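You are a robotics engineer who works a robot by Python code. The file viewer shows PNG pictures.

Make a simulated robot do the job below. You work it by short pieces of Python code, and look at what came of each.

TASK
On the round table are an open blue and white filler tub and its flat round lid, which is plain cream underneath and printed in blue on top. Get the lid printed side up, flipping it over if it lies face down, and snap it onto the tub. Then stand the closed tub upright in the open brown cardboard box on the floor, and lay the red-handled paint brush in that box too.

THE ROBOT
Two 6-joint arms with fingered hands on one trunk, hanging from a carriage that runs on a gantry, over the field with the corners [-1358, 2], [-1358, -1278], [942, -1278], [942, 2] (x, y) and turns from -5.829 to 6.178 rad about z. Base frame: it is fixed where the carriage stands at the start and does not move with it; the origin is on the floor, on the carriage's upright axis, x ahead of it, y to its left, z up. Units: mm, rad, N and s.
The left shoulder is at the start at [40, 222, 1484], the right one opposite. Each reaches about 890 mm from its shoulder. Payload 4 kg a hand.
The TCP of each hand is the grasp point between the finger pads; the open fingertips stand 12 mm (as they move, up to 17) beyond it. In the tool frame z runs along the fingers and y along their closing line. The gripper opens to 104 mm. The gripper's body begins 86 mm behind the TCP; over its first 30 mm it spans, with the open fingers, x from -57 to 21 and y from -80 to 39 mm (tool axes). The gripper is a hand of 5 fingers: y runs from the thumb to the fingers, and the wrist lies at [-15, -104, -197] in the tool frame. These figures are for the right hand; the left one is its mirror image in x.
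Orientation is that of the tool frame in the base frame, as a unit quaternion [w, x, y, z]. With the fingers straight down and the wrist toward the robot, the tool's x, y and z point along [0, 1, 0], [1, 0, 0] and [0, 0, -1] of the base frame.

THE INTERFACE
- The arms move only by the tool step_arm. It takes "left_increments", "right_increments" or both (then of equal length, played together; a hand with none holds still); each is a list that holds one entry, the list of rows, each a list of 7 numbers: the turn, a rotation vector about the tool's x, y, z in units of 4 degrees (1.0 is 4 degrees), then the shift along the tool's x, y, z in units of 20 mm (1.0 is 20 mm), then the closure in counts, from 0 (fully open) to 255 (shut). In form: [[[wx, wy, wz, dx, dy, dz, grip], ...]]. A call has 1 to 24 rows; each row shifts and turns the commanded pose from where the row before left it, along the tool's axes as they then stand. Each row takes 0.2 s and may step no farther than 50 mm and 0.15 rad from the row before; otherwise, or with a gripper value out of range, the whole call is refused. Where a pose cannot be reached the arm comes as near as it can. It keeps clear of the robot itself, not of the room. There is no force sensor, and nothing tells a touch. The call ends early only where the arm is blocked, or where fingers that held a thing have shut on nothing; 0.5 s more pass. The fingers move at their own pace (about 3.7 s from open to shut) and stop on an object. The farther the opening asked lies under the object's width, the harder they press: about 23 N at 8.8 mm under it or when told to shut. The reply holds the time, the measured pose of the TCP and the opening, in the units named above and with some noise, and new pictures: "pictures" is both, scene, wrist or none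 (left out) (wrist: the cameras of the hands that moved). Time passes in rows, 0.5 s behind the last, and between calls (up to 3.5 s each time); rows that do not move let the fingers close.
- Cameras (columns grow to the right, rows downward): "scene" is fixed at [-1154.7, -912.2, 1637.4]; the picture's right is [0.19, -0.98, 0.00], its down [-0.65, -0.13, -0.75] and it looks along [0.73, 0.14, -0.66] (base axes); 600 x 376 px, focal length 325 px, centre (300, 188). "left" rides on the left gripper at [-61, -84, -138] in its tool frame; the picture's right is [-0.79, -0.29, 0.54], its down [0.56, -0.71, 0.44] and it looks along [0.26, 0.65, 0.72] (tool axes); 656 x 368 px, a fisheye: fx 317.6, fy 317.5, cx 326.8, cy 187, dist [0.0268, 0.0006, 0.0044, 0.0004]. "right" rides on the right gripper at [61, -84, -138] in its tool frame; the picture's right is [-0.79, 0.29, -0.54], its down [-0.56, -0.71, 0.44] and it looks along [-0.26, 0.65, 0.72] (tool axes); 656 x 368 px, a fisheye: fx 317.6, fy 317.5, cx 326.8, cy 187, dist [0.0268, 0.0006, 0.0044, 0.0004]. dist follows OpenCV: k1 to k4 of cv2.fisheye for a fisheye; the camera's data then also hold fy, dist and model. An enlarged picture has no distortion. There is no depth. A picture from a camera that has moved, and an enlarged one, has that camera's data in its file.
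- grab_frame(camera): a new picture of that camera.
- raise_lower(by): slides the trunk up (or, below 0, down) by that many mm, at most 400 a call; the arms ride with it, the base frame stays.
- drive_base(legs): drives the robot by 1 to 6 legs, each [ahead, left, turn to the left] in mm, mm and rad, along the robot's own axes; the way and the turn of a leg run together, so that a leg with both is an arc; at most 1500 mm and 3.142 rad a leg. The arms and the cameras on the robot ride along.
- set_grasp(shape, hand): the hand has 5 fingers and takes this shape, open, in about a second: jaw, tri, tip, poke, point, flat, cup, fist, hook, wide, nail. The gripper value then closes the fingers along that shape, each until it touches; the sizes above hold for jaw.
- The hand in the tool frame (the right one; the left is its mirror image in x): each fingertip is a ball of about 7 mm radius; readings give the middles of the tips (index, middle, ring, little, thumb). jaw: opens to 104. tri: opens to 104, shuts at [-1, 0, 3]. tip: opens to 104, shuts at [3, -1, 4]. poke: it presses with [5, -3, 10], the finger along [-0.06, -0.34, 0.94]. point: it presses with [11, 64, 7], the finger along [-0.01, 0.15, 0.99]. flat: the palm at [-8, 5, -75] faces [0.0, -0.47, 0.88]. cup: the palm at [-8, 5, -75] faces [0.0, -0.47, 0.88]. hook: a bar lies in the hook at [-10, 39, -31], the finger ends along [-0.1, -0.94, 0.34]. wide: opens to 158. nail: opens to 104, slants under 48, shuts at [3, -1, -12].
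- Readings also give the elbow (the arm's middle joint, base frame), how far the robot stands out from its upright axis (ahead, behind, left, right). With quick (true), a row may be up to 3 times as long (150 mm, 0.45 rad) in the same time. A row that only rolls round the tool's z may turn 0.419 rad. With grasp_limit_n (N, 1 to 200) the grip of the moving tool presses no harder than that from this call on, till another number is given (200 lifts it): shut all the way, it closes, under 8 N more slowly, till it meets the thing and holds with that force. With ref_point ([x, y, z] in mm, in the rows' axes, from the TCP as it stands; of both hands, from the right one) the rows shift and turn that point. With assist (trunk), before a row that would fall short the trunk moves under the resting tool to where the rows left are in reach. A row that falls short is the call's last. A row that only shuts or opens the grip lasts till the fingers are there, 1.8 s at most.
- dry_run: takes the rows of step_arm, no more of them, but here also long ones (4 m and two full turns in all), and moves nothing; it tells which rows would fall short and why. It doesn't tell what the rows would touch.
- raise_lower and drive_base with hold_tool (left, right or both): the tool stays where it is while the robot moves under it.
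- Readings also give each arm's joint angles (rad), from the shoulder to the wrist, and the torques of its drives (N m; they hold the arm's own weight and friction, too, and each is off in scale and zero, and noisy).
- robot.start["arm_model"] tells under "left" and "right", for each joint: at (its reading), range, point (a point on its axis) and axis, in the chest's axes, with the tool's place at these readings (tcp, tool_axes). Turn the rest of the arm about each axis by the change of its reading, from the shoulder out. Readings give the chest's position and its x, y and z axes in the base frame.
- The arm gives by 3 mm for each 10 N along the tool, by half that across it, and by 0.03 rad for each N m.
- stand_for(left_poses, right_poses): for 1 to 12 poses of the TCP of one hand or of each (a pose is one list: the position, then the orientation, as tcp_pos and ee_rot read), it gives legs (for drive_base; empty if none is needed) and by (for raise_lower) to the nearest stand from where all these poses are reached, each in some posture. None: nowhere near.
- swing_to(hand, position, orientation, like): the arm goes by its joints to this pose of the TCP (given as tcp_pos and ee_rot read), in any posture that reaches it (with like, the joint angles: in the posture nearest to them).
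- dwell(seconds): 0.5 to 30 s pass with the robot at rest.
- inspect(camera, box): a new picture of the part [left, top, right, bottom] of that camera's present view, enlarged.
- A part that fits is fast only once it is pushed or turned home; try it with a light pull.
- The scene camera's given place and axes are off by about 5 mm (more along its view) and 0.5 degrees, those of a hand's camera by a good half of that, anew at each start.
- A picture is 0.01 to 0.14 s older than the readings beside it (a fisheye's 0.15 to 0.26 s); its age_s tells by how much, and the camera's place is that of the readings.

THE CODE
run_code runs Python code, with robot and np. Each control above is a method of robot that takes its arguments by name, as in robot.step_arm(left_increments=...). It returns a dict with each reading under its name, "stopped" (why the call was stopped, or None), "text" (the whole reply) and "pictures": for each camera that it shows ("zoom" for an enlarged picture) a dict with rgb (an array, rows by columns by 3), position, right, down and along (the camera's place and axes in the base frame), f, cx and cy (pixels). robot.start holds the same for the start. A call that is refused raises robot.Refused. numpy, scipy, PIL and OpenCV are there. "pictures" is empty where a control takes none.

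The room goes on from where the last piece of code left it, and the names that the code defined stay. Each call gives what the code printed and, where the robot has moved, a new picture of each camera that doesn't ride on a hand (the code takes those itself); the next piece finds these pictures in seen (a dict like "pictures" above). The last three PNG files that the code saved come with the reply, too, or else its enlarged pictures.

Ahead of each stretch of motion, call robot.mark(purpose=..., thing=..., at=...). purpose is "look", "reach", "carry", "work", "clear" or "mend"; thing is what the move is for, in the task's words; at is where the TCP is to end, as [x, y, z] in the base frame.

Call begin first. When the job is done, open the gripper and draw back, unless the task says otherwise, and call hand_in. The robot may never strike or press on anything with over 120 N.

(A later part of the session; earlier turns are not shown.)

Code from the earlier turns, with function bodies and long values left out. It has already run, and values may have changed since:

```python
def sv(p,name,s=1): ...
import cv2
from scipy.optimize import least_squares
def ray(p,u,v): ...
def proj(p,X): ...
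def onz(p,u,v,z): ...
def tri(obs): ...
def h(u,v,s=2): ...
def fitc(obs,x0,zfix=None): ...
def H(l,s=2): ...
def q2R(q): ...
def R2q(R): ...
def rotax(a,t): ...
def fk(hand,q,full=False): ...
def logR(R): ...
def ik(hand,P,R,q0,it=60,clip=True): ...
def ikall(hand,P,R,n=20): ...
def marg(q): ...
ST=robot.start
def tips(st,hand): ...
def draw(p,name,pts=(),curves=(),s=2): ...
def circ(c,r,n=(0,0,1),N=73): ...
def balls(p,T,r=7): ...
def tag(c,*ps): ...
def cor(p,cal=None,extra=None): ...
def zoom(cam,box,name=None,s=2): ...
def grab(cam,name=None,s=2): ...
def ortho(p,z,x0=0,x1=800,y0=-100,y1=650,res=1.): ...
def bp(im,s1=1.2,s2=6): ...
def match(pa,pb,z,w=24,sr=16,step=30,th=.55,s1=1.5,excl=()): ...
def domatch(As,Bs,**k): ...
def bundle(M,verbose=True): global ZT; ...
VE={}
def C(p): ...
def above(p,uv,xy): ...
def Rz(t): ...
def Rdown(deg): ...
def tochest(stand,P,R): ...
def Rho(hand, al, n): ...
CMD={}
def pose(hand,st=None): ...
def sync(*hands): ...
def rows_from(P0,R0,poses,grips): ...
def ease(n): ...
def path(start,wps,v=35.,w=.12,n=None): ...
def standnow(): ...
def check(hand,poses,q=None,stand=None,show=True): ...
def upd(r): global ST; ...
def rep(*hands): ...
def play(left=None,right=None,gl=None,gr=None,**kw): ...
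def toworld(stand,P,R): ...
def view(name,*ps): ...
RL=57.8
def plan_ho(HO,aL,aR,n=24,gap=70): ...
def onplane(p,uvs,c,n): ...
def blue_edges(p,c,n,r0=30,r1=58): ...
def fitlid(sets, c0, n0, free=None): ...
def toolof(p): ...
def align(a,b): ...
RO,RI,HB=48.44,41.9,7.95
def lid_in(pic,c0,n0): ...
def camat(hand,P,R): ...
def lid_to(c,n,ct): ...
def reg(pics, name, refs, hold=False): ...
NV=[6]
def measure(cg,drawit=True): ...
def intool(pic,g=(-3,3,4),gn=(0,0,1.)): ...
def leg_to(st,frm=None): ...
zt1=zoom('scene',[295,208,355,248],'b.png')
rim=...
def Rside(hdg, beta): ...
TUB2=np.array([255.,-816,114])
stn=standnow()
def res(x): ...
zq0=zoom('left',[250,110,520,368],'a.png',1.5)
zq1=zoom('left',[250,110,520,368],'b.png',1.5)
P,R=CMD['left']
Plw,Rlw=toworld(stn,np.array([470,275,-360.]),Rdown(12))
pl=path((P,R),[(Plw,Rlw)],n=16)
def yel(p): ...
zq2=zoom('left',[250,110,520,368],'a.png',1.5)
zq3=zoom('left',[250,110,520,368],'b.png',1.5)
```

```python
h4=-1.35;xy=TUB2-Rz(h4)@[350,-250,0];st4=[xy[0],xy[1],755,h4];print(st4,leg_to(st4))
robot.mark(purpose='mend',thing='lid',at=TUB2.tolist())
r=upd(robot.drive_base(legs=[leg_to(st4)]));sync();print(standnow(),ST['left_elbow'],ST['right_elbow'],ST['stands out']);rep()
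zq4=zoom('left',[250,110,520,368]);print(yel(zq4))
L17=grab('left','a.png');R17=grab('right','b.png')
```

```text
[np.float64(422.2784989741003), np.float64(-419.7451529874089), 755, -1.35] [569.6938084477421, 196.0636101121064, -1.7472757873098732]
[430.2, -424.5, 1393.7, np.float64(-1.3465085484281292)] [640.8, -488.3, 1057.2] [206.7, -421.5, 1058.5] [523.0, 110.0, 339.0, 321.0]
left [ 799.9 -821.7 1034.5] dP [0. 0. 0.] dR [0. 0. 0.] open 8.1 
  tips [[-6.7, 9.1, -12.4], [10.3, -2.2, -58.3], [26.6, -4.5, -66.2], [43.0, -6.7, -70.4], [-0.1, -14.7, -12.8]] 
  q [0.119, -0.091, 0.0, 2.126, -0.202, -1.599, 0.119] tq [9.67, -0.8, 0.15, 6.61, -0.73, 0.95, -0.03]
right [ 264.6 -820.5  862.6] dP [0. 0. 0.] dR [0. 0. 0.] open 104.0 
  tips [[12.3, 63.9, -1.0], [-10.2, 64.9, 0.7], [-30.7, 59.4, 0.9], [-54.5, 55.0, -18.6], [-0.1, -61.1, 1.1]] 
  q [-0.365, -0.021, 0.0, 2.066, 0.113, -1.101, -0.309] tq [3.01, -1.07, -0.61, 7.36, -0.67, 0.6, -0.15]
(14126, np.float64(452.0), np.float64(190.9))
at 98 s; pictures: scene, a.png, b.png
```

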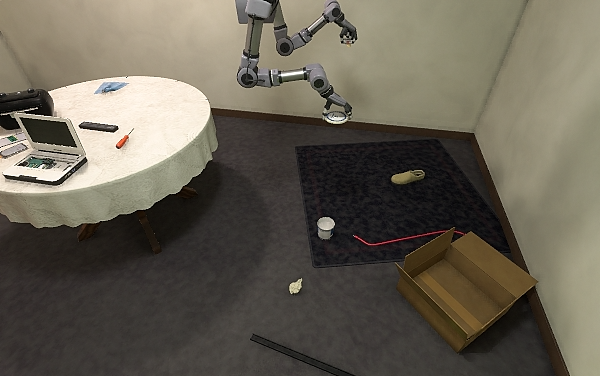

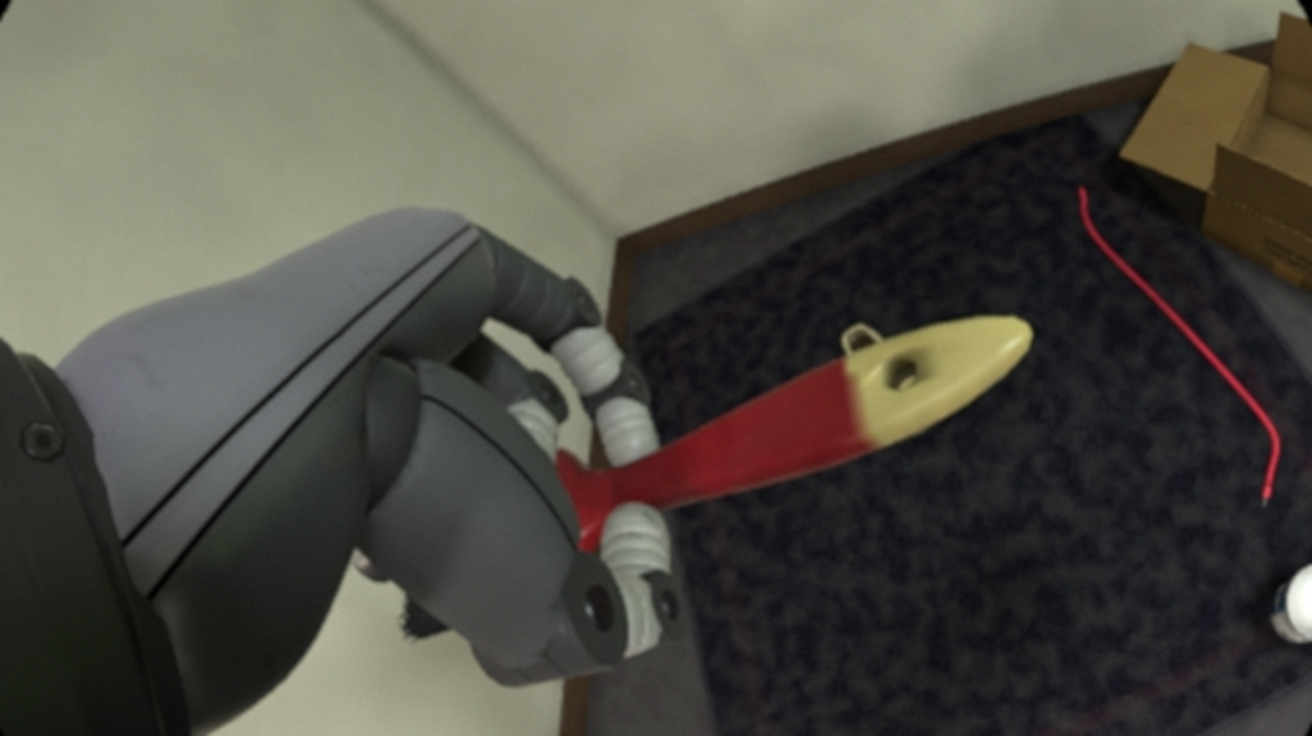

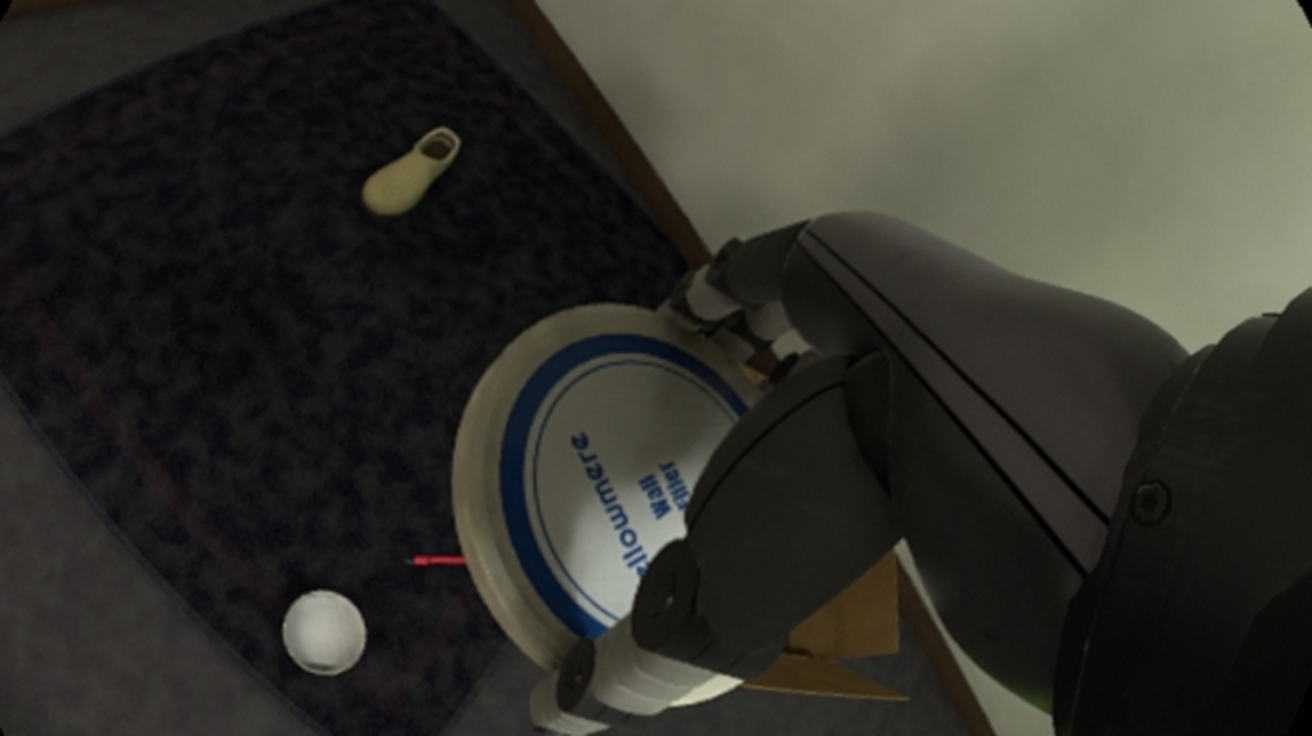

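```python
zbl=zoom('left',[550,0,656,150]);zbr2=zoom('right',[360,260,470,368])
print(ST['trunk travel left (down, up)'])
upd(robot.raise_lower(by=-400));zq5=zoom('left',[250,110,520,368]);print(yel(zq5))
zbl2=zoom('left',[530,0,656,120])
upd(robot.raise_lower(by=-235));sync();rep();print(standnow(),ST['time_s'])
zq6=zoom('left',[250,110,520,368],'a.png',1.5);print(yel(zq6))
RZ18=zoom('right',[130,130,400,368]);sv(RZ18,'b.png',2)
zs18=zoom('scene',[295,195,365,245],'c.png')
```

```text
[-647.0, 153.0]
(13300, np.float64(403.6), np.float64(146.4))
left [ 800.4 -819.6  399.2] dP [0. 0. 0.] dR [0. 0. 0.] open 8.1 
  tips [[-6.7, 9.1, -12.4], [10.3, -2.2, -58.3], [26.6, -4.5, -66.2], [43.0, -6.7, -70.4], [-0.1, -14.7, -12.8]] 
  q [0.119, -0.091, 0.0, 2.126, -0.204, -1.599, 0.119] tq [9.1, -0.63, 0.16, 6.36, -0.73, 1.06, 0.0]
right [ 264.9 -820.5  229.2] dP [0. 0. 0.] dR [0. 0. 0.] open 104.0 
  tips [[12.3, 63.9, -1.0], [-10.2, 64.9, 0.7], [-31.2, 58.5, 1.7], [-54.5, 55.0, -18.6], [-0.1, -61.1, 1.1]] 
  q [-0.365, -0.019, 0.0, 2.066, 0.113, -1.101, -0.309] tq [2.97, -1.11, -0.34, 7.69, -0.75, 0.75, -0.15]
[430.2, -423.3, 758.5, np.float64(-1.3465307886669857)] 106.4
(10569, np.float64(424.2), np.float64(166.6))
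at 106 s; pictures: scene, a.png, b.png, c.png
```

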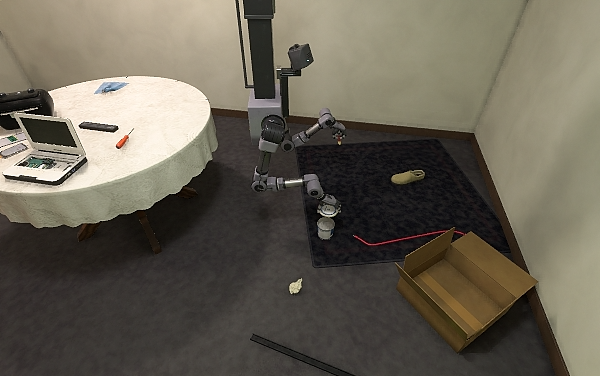

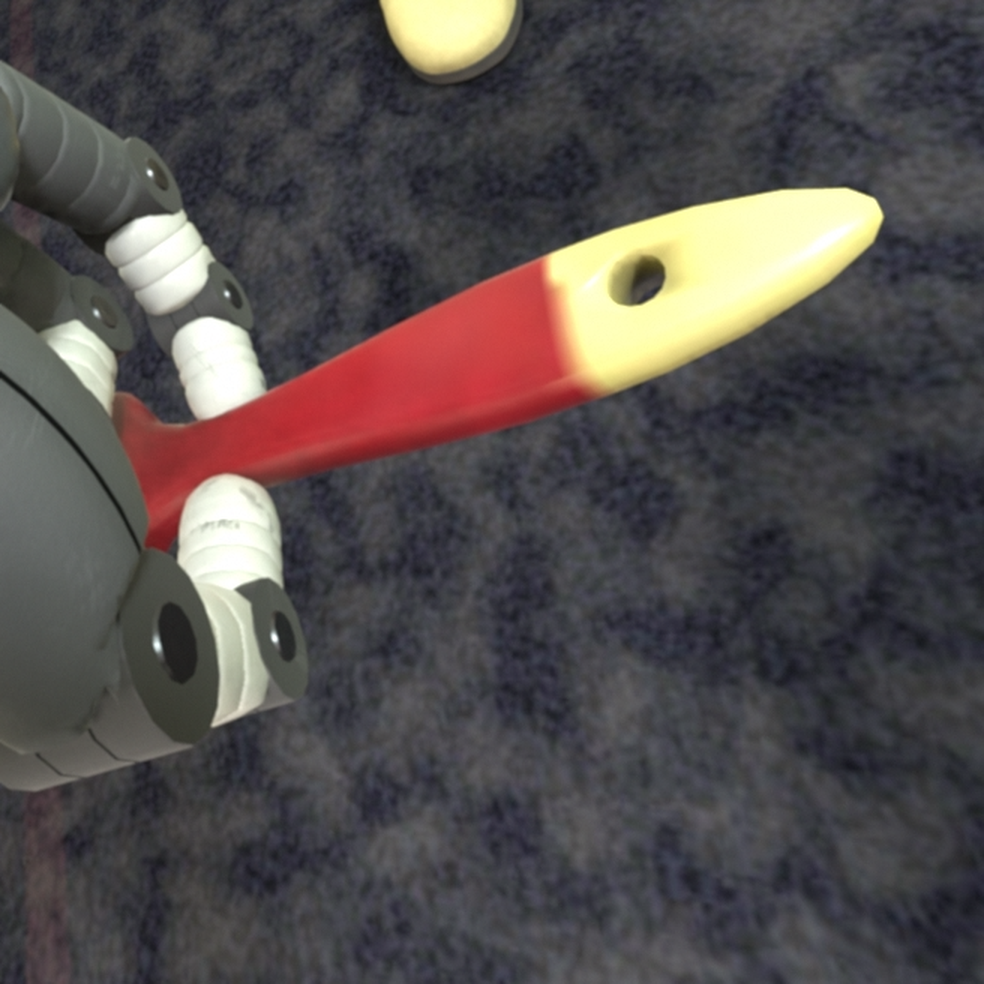

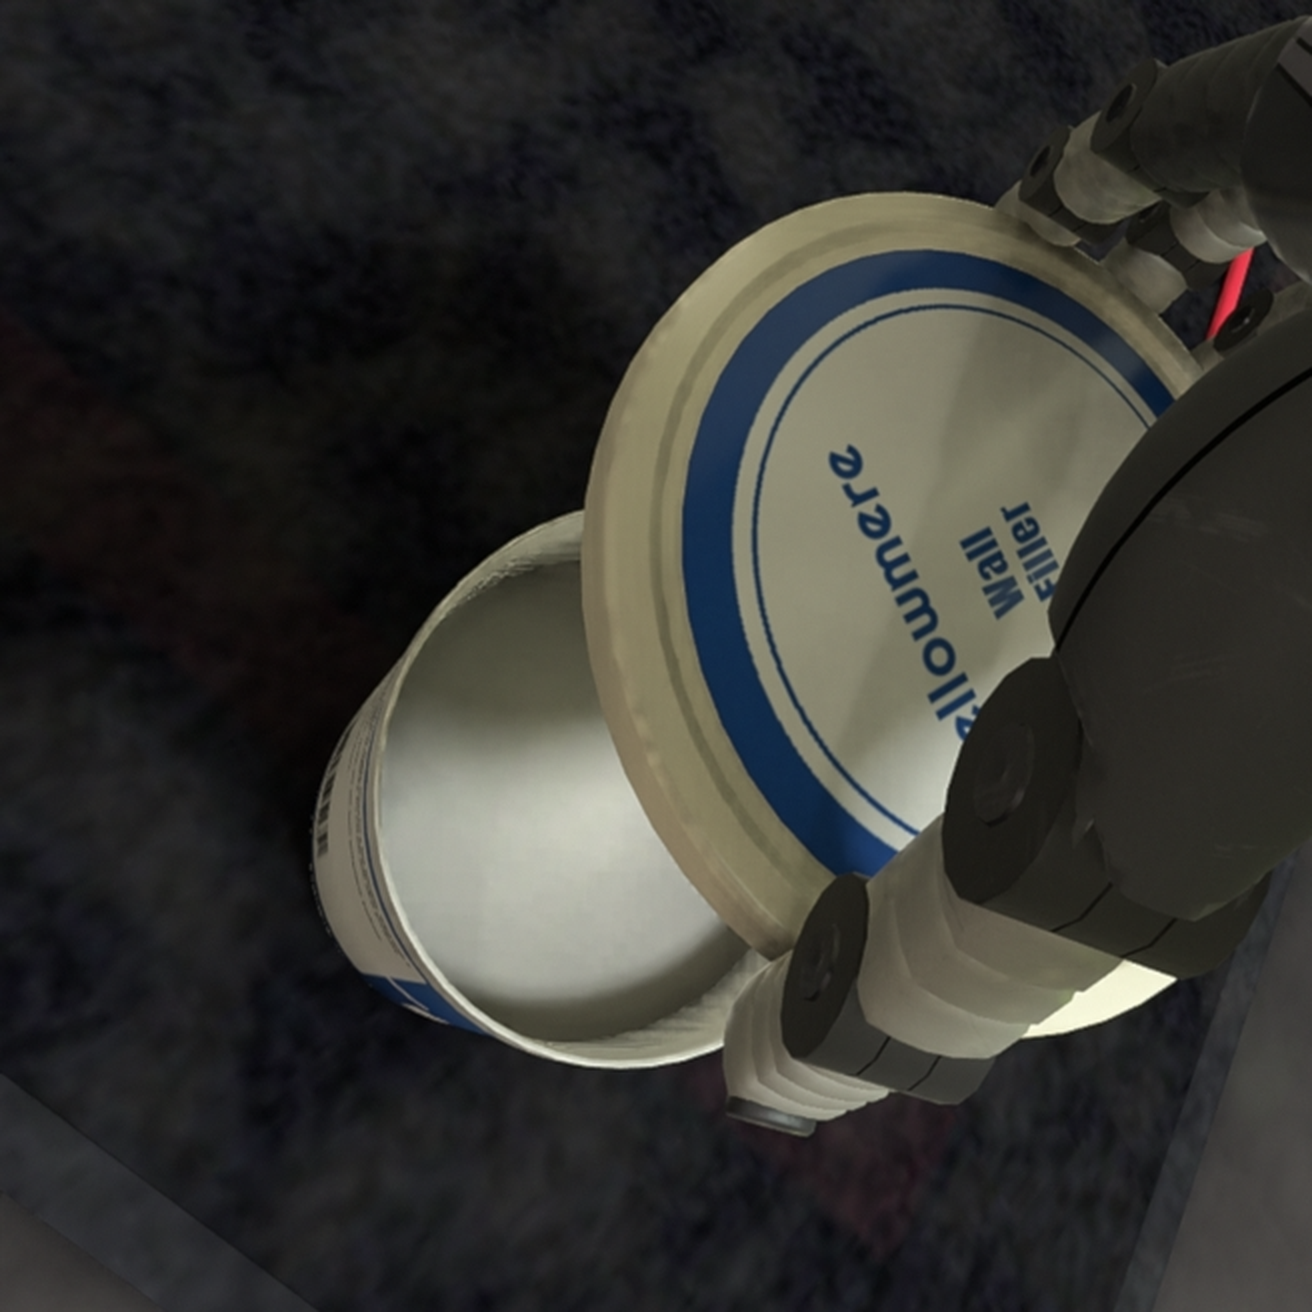

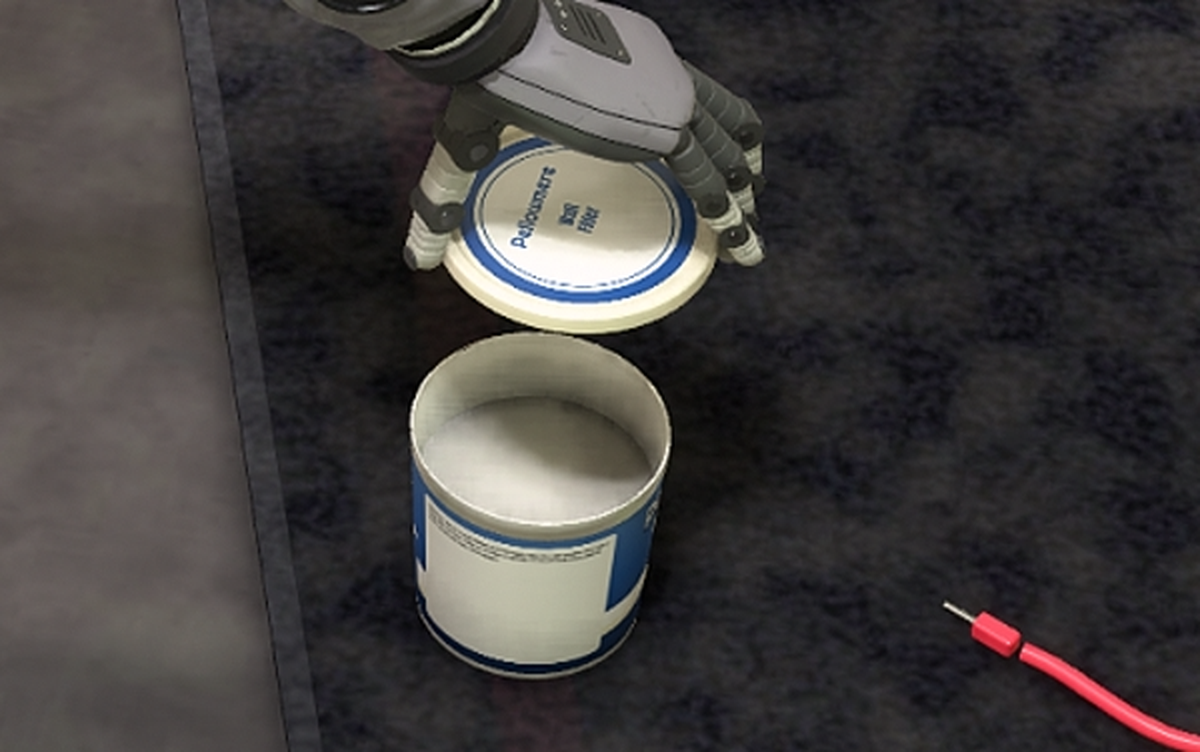

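```python
LT,NT,e,k=intool(RZ18);Pt,Rt=toolof(RZ18);cL=Pt+Rt@LT;nL=-Rt@NT;print('lid R',cL,nL,e,k,Pt)
pR=C(RZ18);pS=C(zs18)
# local aim of the scene camera from the lid's blue ring
bo,bi=blue_edges(pS,cL+HB*nL,nL);print(len(bo))
def resS(x):
    q=cor(zs18,None,np.r_[0,0,0,x*1e-3,0]);c=cL+HB*nL
    return np.r_[np.linalg.norm(onplane(q,bo,c,nL)-c,axis=1)-RO,np.linalg.norm(onplane(q,bi,c,nL)-c,axis=1)-RI]
s_=least_squares(resS,[0,0],loss='soft_l1',f_scale=.4);print(s_.x,np.median(np.abs(s_.fun)))
VE['Sf']=np.r_[0,0,0,s_.x*1e-3,0];view('Sf',zs18,zt1)
rimR=H([(580,510),(530,528),(480,562),(440,603),(405,662),(383,725),(375,790),(382,865),(405,935),(440,990),(490,1035),(550,1060),(620,1068),(680,1061),(722,1047)])
print('R only',*fitc([(pR,rimR)],[255,-816,114,54],114))
def fitr(obs,R_=54.45):
    def res(x): return np.array([np.hypot(*(onz(p,u,v,x[2])[:2]-x[:2]))-R_ for p,pts in obs for u,v in pts])
    s=least_squares(res,[255,-816,114]);return s.x,np.round(s.fun,1)
print('R fixed radius',*fitr([(pR,rimR)]))
a=fitc([(pR,rimR),(C(zt1),rim)],[255,-816,114,54]);print('both',*a)
TUB2=a[0][:3]
draw(pR,'a.png',[],[circ(TUB2,54.4),circ(TUB2-[0,0,106],47.2)]);draw(C(zs18),'b.png',[],[circ(TUB2,54.4),circ(TUB2-[0,0,106],47.2),circ(cL,RL,nL)])
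```

```text
lid R [ 263.253 -824.858  224.894] [-0.007 -0.001  1.   ] 0.023 116 [ 265.852 -819.935  228.098]
13
[-0.238  0.667] 0.08333490264635302
R only [ 256.45  -816.648  978.17    54.632] [-0.1  0.3  0.2  0.2 -0.2 -0.3 -0.4 -0.3  0.1  0.4  0.6  0.2 -0.2 -0.2 -0.2]
R fixed radius [ 256.549 -816.305  114.886] [-0.1  0.3  0.2  0.2 -0.2 -0.3 -0.4 -0.3  0.1  0.4  0.6  0.2 -0.2 -0.2 -0.2]
both [ 256.327 -817.471  113.279   55.07 ] [-0.4  0.   0.   0.1 -0.1 -0.2 -0.2 -0.1  0.3  0.7  0.8  0.3 -0.2 -0.3 -0.3 -0.5 -0.3  0.4  0.1  0.3 -0.4 -0.1  0.3  0.3  0.3 -0.1 -0.8]
at 106 s; pictures: a.png, b.png
```

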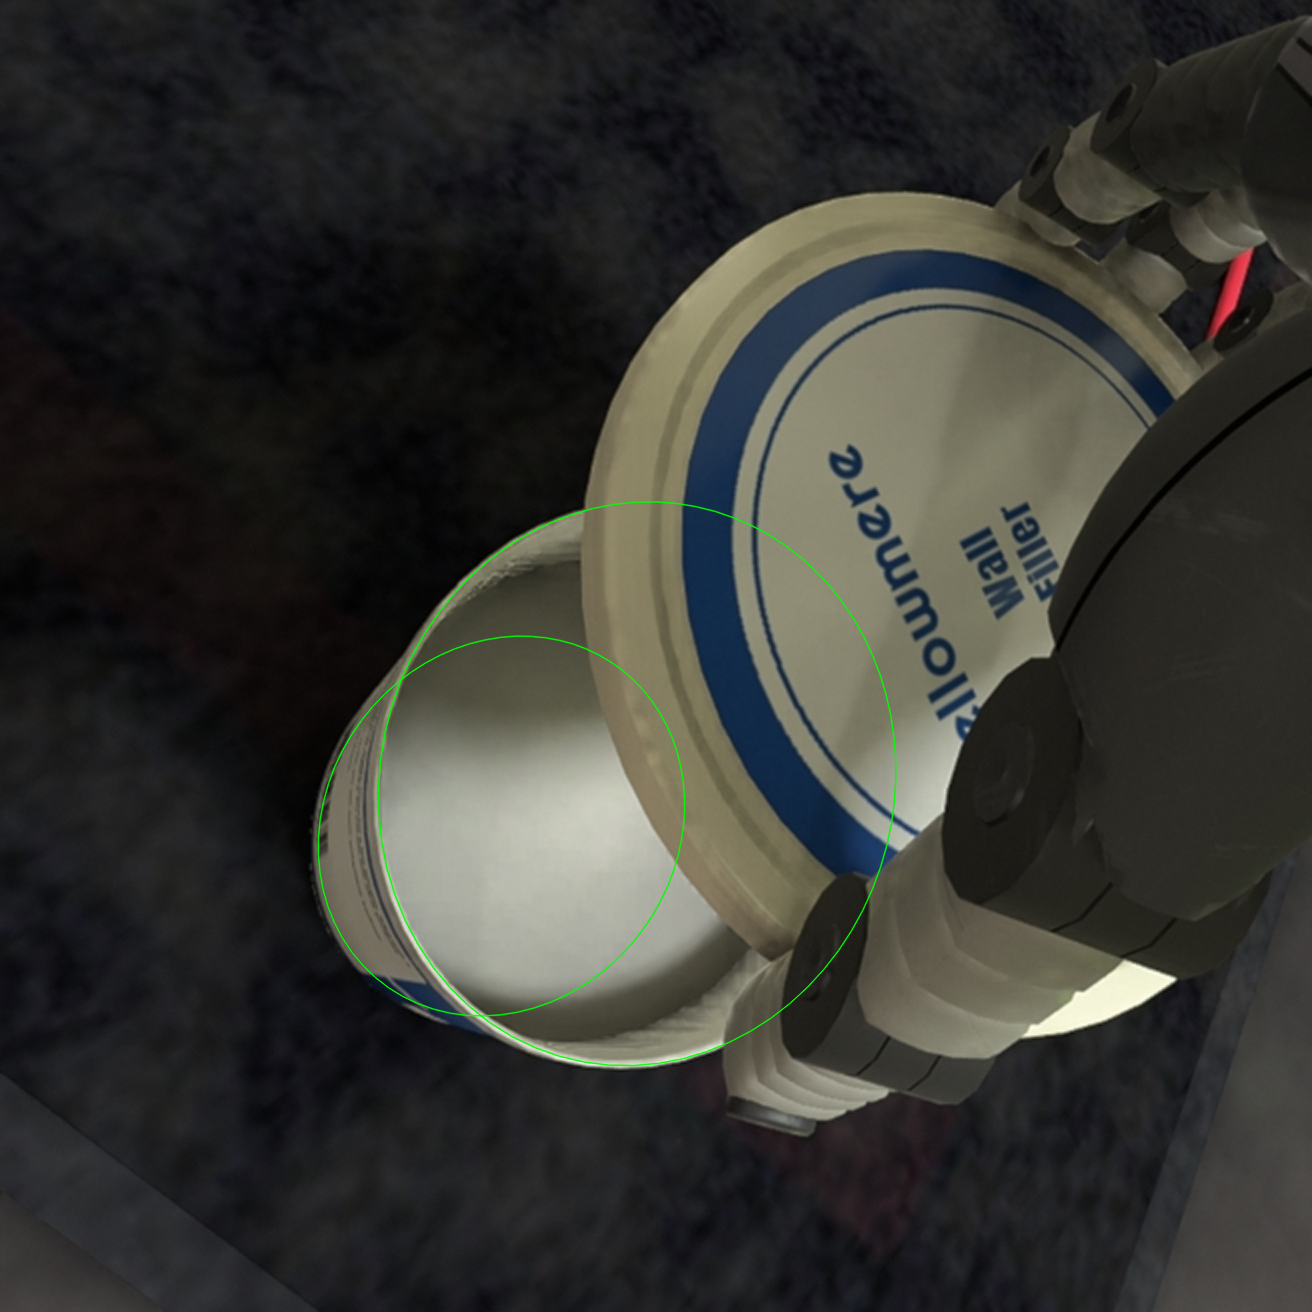

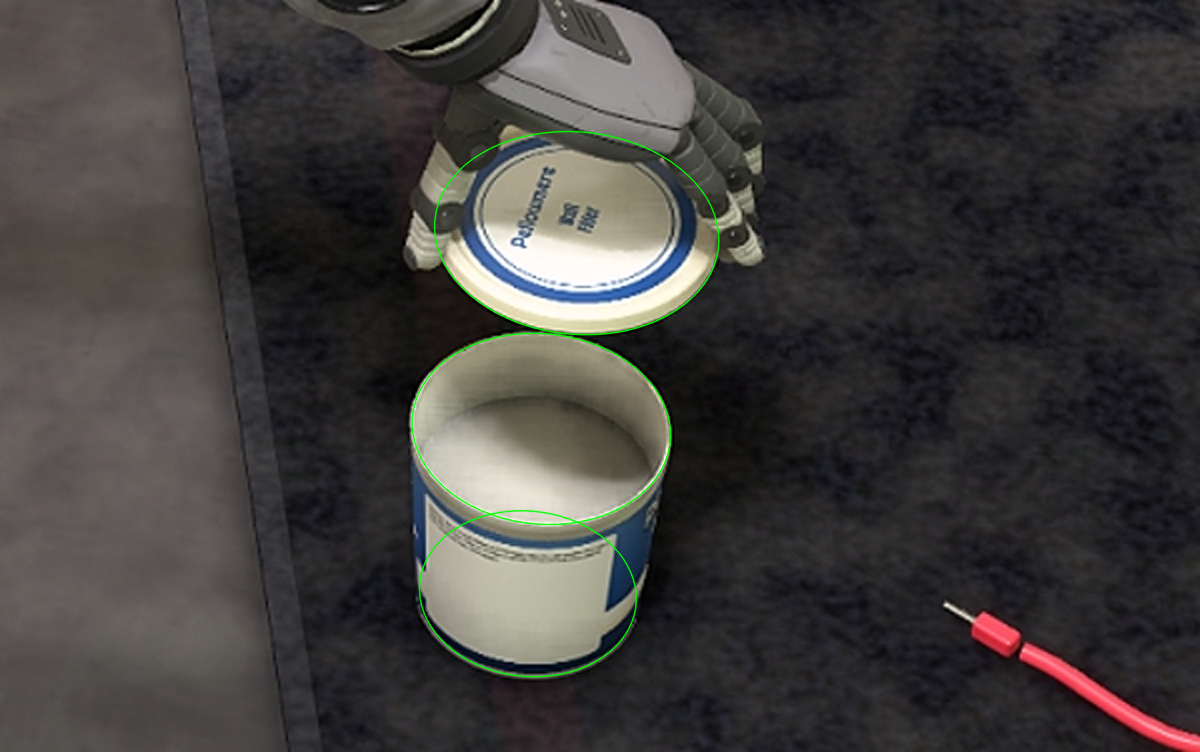

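```python
TUB2=np.array([256.35,-817.25,113.4]);ZR=6.5
def matchp(pa,pb,z,box,w=26,sr=7,step=30,th=.6):
    a,b=C(pa),C(pb)
    A,oa,X,Y=ortho(a,z,*box);B,ob,_,_=ortho(b,z,*box);A=bp(A,1.5,9);B=bp(B,1.5,9);out=[]
    for i in range(w+sr,A.shape[0]-w-sr,step):
        for j in range(w+sr,A.shape[1]-w-sr,step):
            if not(oa[i-w:i+w+1,j-w:j+w+1].all() and ob[i-w-sr:i+w+sr+1,j-w-sr:j+w+sr+1].all()):continue
            T=A[i-w:i+w+1,j-w:j+w+1]
            if np.abs(T).max()>.42 or np.abs(B[i-w:i+w+1,j-w:j+w+1]).max()>.42:continue
            c=cv2.matchTemplate(B[i-w-sr:i+w+sr+1,j-w-sr:j+w+sr+1],T,cv2.TM_CCOEFF_NORMED);_,m,_,(u,v)=cv2.minMaxLoc(c)
            if m<th or u in(0,2*sr) or v in(0,2*sr):continue
            du=.5*(c[v,u-1]-c[v,u+1])/(c[v,u-1]-2*m+c[v,u+1]);dv=.5*(c[v-1,u]-c[v+1,u])/(c[v-1,u]-2*m+c[v+1,u])
            Pa=np.array([X[i,j],Y[i,j],z]);out.append((pa,proj(a,Pa)[0],Pa-np.array([v+dv-sr,u+du-sr,0])))
    return out
RUGB=([0,110,170,368],[60,0,330,160])
RUG=[zoom('right',b) for b in RUGB]
def measure2(dz,drawit=False):
    NV[0]+=1;name='R%d'%(NV[0]+20)
    ps=view(name,zoom('right',[160,130,400,368]),*[zoom('right',b) for b in RUGB]);VE[name]=np.zeros(6)
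    M=[m for a in ps[1:] for b in RUG for m in matchp(a,b,ZR,(150,850,-1350,-550))]
    def res(x):
        cs={id(p):cor(p,None,x*[1,1,1,.001,.001,.001]) for p in ps}
        return np.r_[np.ravel([(onz(cs[id(m[0])],*m[1],ZR)-m[2])[:2]/.5 for m in M]),x/[1.5,1.5,1.5,2,2,2]]
    s=least_squares(res,np.zeros(6),loss='soft_l1');VE[name]=s.x*[1,1,1,.001,.001,.001];print(len(M),s.x)
    a=lid_in(ps[0],TUB2+[0,0,dz],np.array([0,0,1.]));print('R lid-tub',a[0]-TUB2,a[1:],'tool',*intool(ps[0]))
    sc=view('Sf',zoom('scene',[304,208,348,242]))[0];p=C(sc)
    try:
        bo,bi=blue_edges(p,a[0]+HB*a[1],a[1])
        def r2(x):
            c=a[0]+[x[0],x[1],0]+HB*a[1]
            return np.r_[np.linalg.norm(onplane(p,bo,c,a[1])-c,axis=1)-RO,np.linalg.norm(onplane(p,bi,c,a[1])-c,axis=1)-RI]
        x=least_squares(r2,[0,0],loss='soft_l1',f_scale=.4).x;print('S lid-tub at that z',a[0][:2]+x-TUB2[:2],len(bo))
    except Exception as ex:print(ex)
    cv=[circ(TUB2,54.6),circ(a[0],RL,a[1])] if drawit else []
    draw(C(ps[0]),'a.png',[],cv,1.5);draw(p,'b.png',[],cv)
    return a,ps,sc
Pn,Rn=lid_to(cL,nL,TUB2+[0,0,7])
pr=path(CMD['right'],[(Pn+[0,0,30],Rn),(Pn,Rn)],n=9);check('right',pr)
play(right=pr+[pr[-1]]);rep('right')
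n1=measure2(7)
```

```text
right rows 9 err 0 margin 0.38 max dq 0.05 end [-0.342 -0.002  0.     1.72   0.151 -0.779 -0.355]
right [ 259.9 -813.   122.5] dP [ 1.872 -0.112 -2.191] dR [ 0.001 -0.001 -0.   ] open 104.0 
  tips [[12.3, 63.9, -1.0], [-10.2, 64.9, 0.7], [-30.8, 58.6, 0.1], [-54.5, 55.0, -18.6], [-0.1, -61.1, 1.1]] 
  q [-0.34, -0.007, 0.0, 1.71, 0.147, -0.773, -0.358] tq [2.8, -1.07, -0.37, 7.91, -0.71, 0.61, -0.24]
250 [-0.988 -0.751  0.82   0.108  0.049 -0.676]
R lid-tub [ 1.381 -0.141  5.829] (array([0.011, 0.002, 1.   ]), np.float64(0.022544133617756756), 86) tool [-4.566  3.038  2.921] [0.04  0.031 0.999] 0.03 86
S lid-tub at that z [ 1.302 -0.097] 30
at 109 s; pictures: scene, a.png, b.png
```

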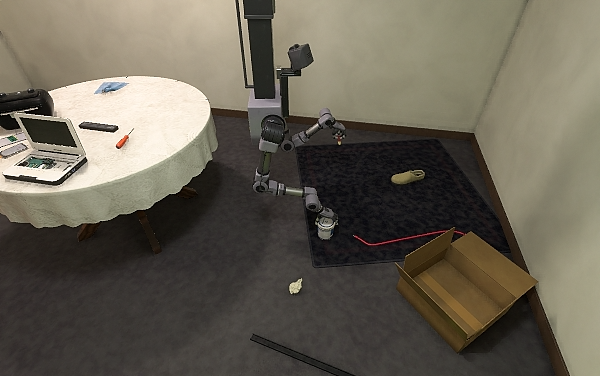

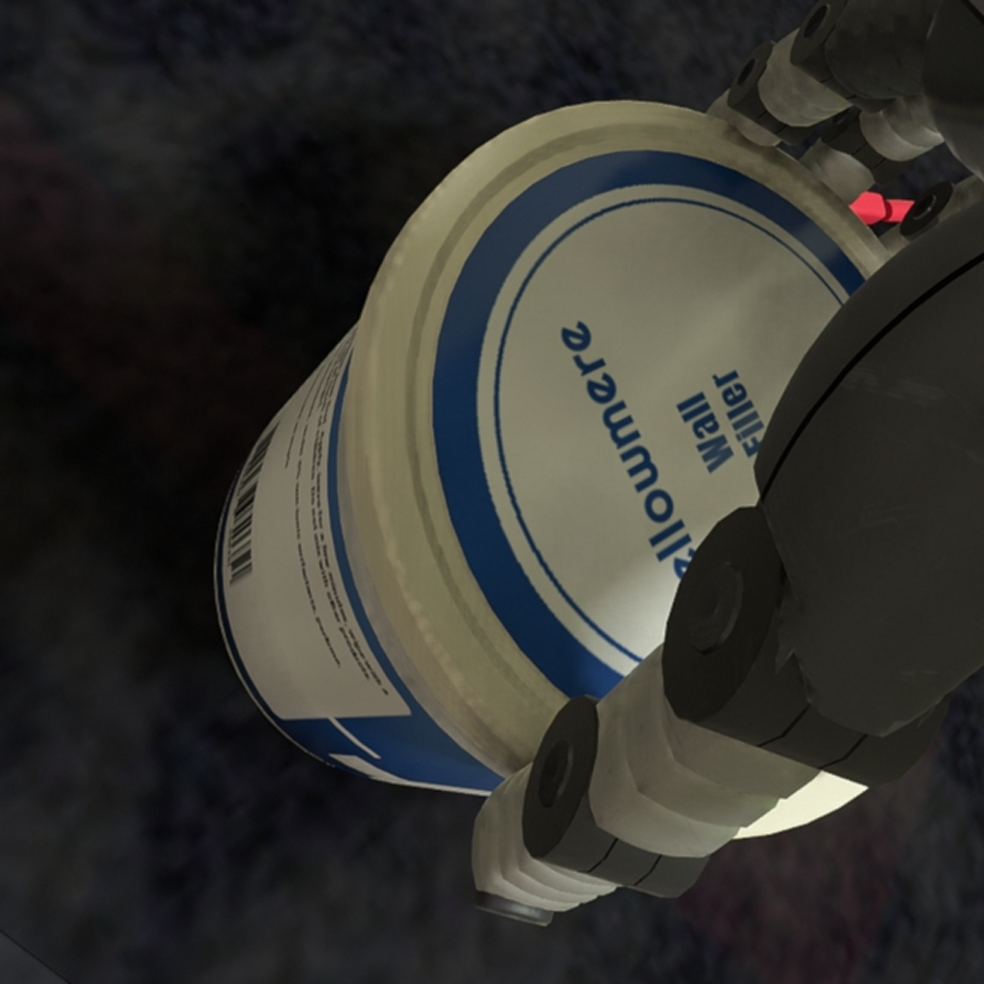

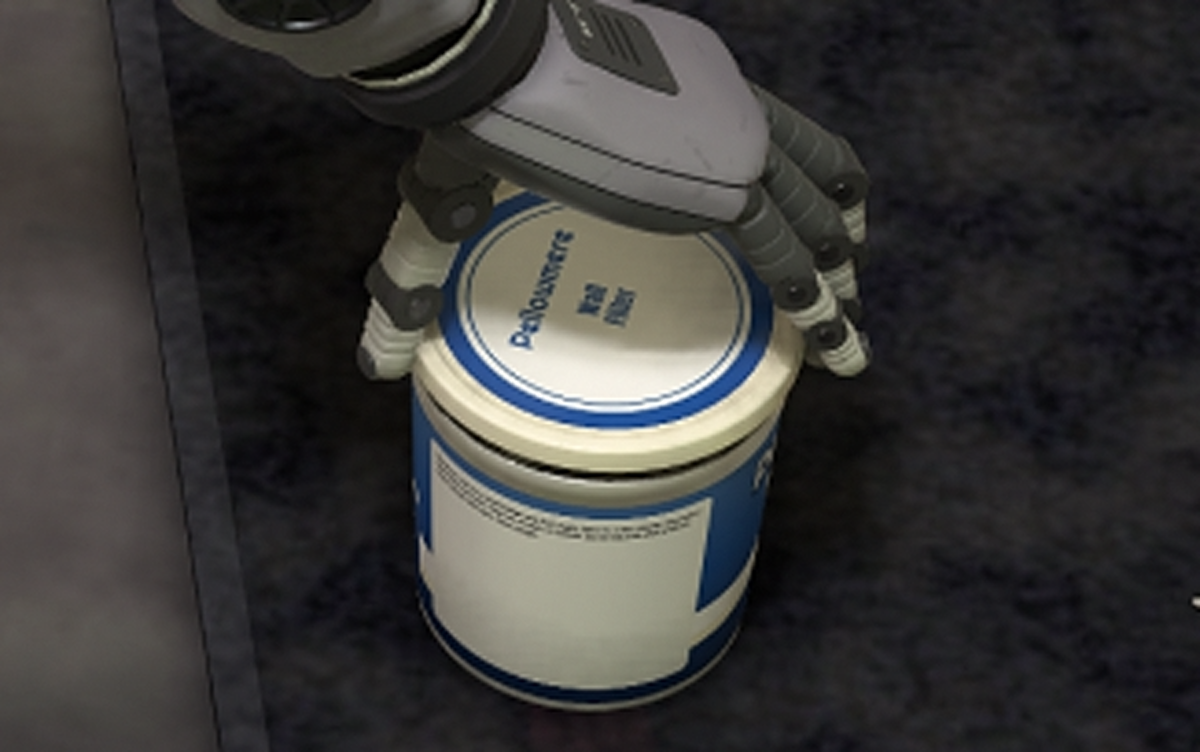

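```python
Pn,Rn=lid_to(TUB2+[1.35,-.1,5.8],np.array([.010,.002,1]),TUB2+[0,0,-6.5])
pr=path(CMD['right'],[(Pn+[0,0,9.5],Rn),(Pn,Rn)],n=7)
play(right=pr+[pr[-1]]);rep('right')
n2=measure2(-4)
```

```text
right [ 255.4 -813.6  114.8] dP [-1.223 -0.801  2.397] dR [-0.    -0.001 -0.002] open 104.0 
  tips [[12.3, 63.9, -1.0], [-10.2, 64.9, 0.7], [-31.1, 59.0, 1.1], [-54.5, 55.0, -18.6], [-0.1, -61.1, 1.1]] 
  q [-0.333, 0.009, 0.0, 1.677, 0.178, -0.745, -0.367] tq [1.74, -0.63, -0.18, 5.81, -0.5, 0.04, -0.2]
238 [ 0.079 -0.572  0.22   1.117  2.619 -0.963]
R lid-tub [-1.229 -0.682 -2.398] (array([-0.063, -0.029,  0.998]), np.float64(0.025713660896730772), 98) tool [-4.053  3.111  2.539] [0.11  0.033 0.993] 0.023 96
S lid-tub at that z [-1.062 -0.671] 26
at 111 s; pictures: scene, a.png, b.png
```

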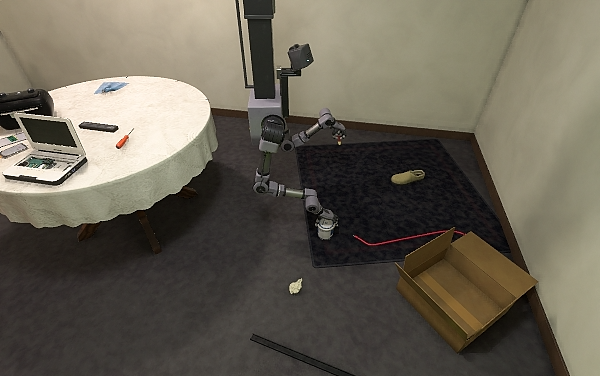

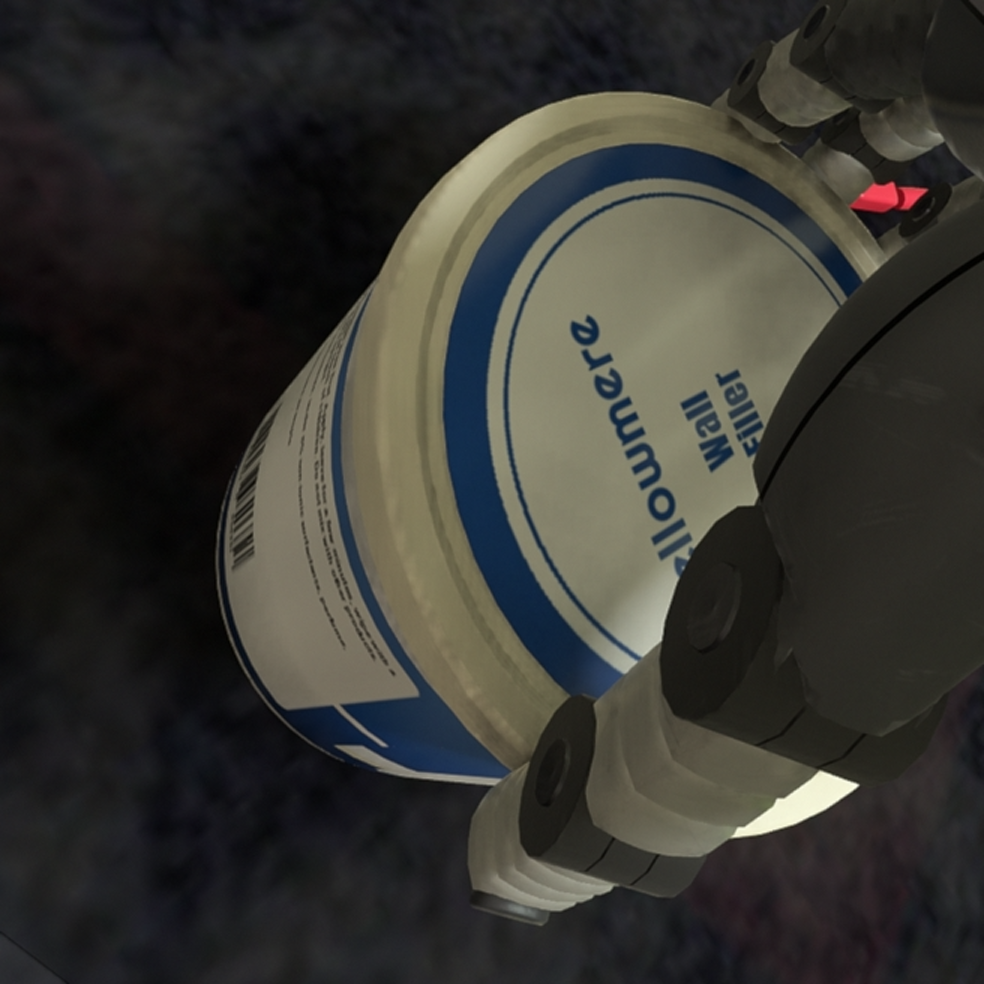

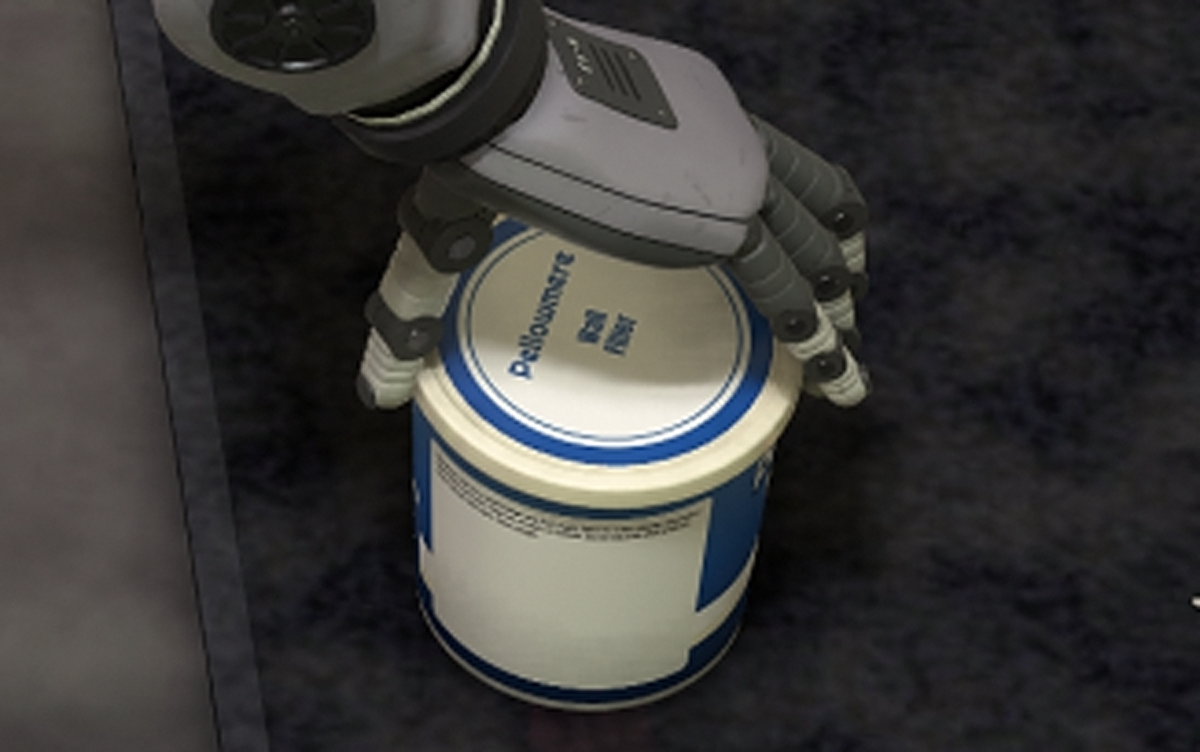

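```python
P,R=CMD['right'];A=align(np.array([-.03,-.014,1])/np.linalg.norm([-.03,-.014,1]),[0,0,1])
sh=np.array([1.5,.8,0])
pr=path((P,R),[(P+sh+[0,0,1],R),(P+sh+[0,0,-1.5],A@R)],n=5)
play(right=pr+[pr[-1]]);rep('right')
n3=measure2(-4)
```

```text
right [ 256.3 -813.6  113.9] dP [-1.823 -1.601  2.997] dR [ 0.003  0.002 -0.004] open 113.7 
  tips [[12.3, 63.9, -1.0], [-10.2, 64.9, 0.7], [-31.1, 59.1, -0.1], [-54.5, 55.0, -18.6], [-0.1, -61.1, 1.1]] 
  q [-0.332, -0.01, 0.0, 1.669, 0.131, -0.735, -0.365] tq [2.2, -1.42, -0.17, 4.24, -0.36, 0.12, -0.28]
226 [-0.076 -1.098  0.34   0.607 -2.248 -2.268]
R lid-tub [-0.846 -0.816 -3.111] (array([-0.056, -0.038,  0.998]), np.float64(0.02392542965874611), 104) tool [-4.138  3.143  2.237] [0.136 0.027 0.99 ] 0.03 104
S lid-tub at that z [-0.478 -0.7  ] 24
at 113 s; pictures: scene, a.png, b.png
```

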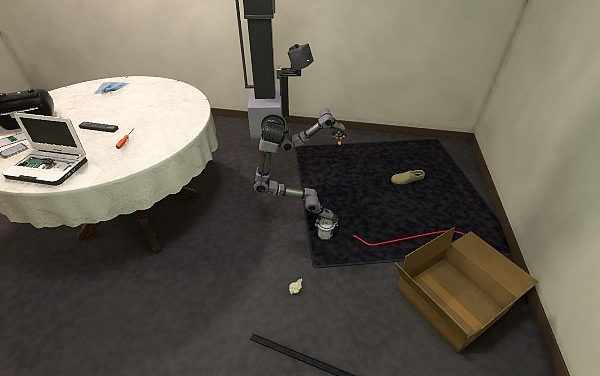

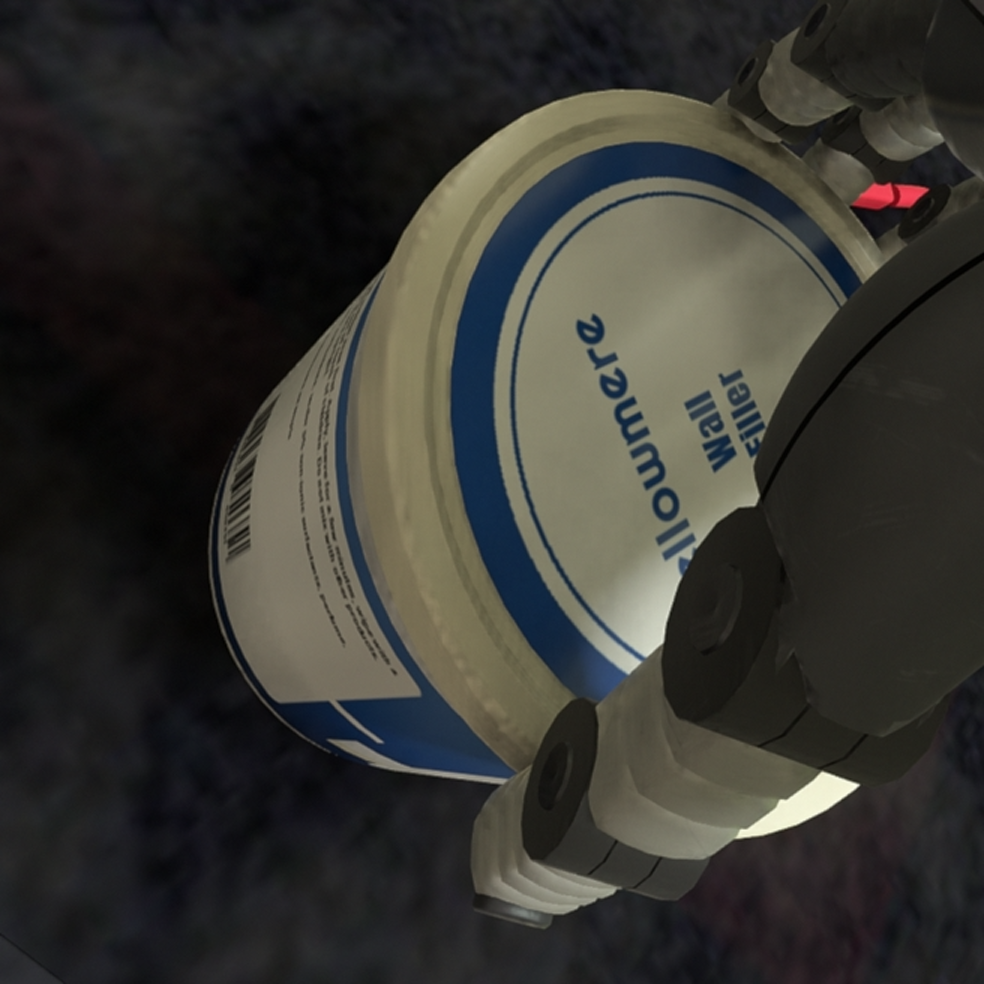

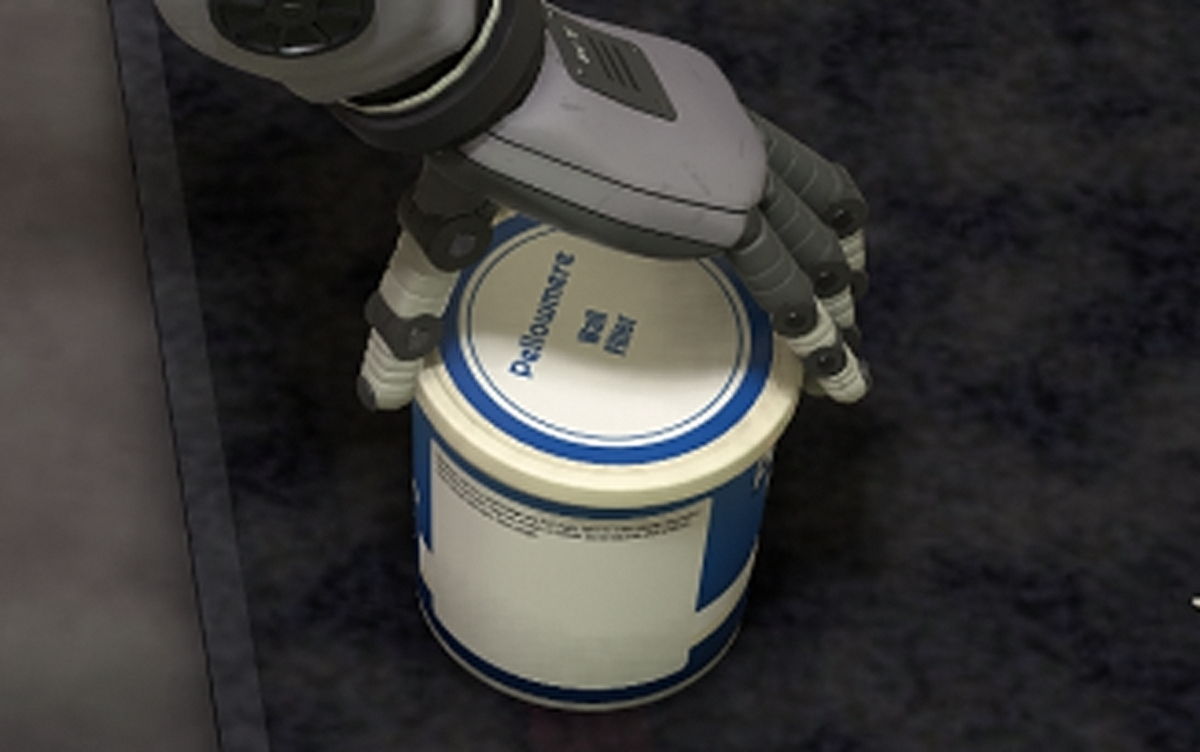

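```python
P,R=CMD['right']
pr=path((P,R),[(P+[.4,.4,5.5],R)],n=3)
play(right=pr+[pr[-1]]);rep('right')
n4=measure2(-1)
```

```text
right [ 257.7 -811.6  117.2] dP [-0.823 -0.001  0.797] dR [ 0.001  0.004 -0.002] open 103.4 
  tips [[12.3, 63.9, -1.0], [-10.2, 64.9, 0.7], [-31.1, 59.1, -0.1], [-54.5, 55.0, -18.6], [1.6, -61.0, 1.5]] 
  q [-0.34, -0.012, 0.0, 1.682, 0.129, -0.737, -0.363] tq [2.49, -0.83, -0.27, 6.94, -0.63, 0.55, -0.19]
227 [-1.009  0.568  1.462  0.624 -0.268 -2.498]
R lid-tub [-0.037  0.36  -1.327] (array([-0.02 , -0.007,  1.   ]), np.float64(0.025649521613836157), 94) tool [-4.146  3.1    3.134] [0.091 0.034 0.995] 0.024 94
S lid-tub at that z [0.072 0.364] 29
at 114 s; pictures: scene, a.png, b.png
```

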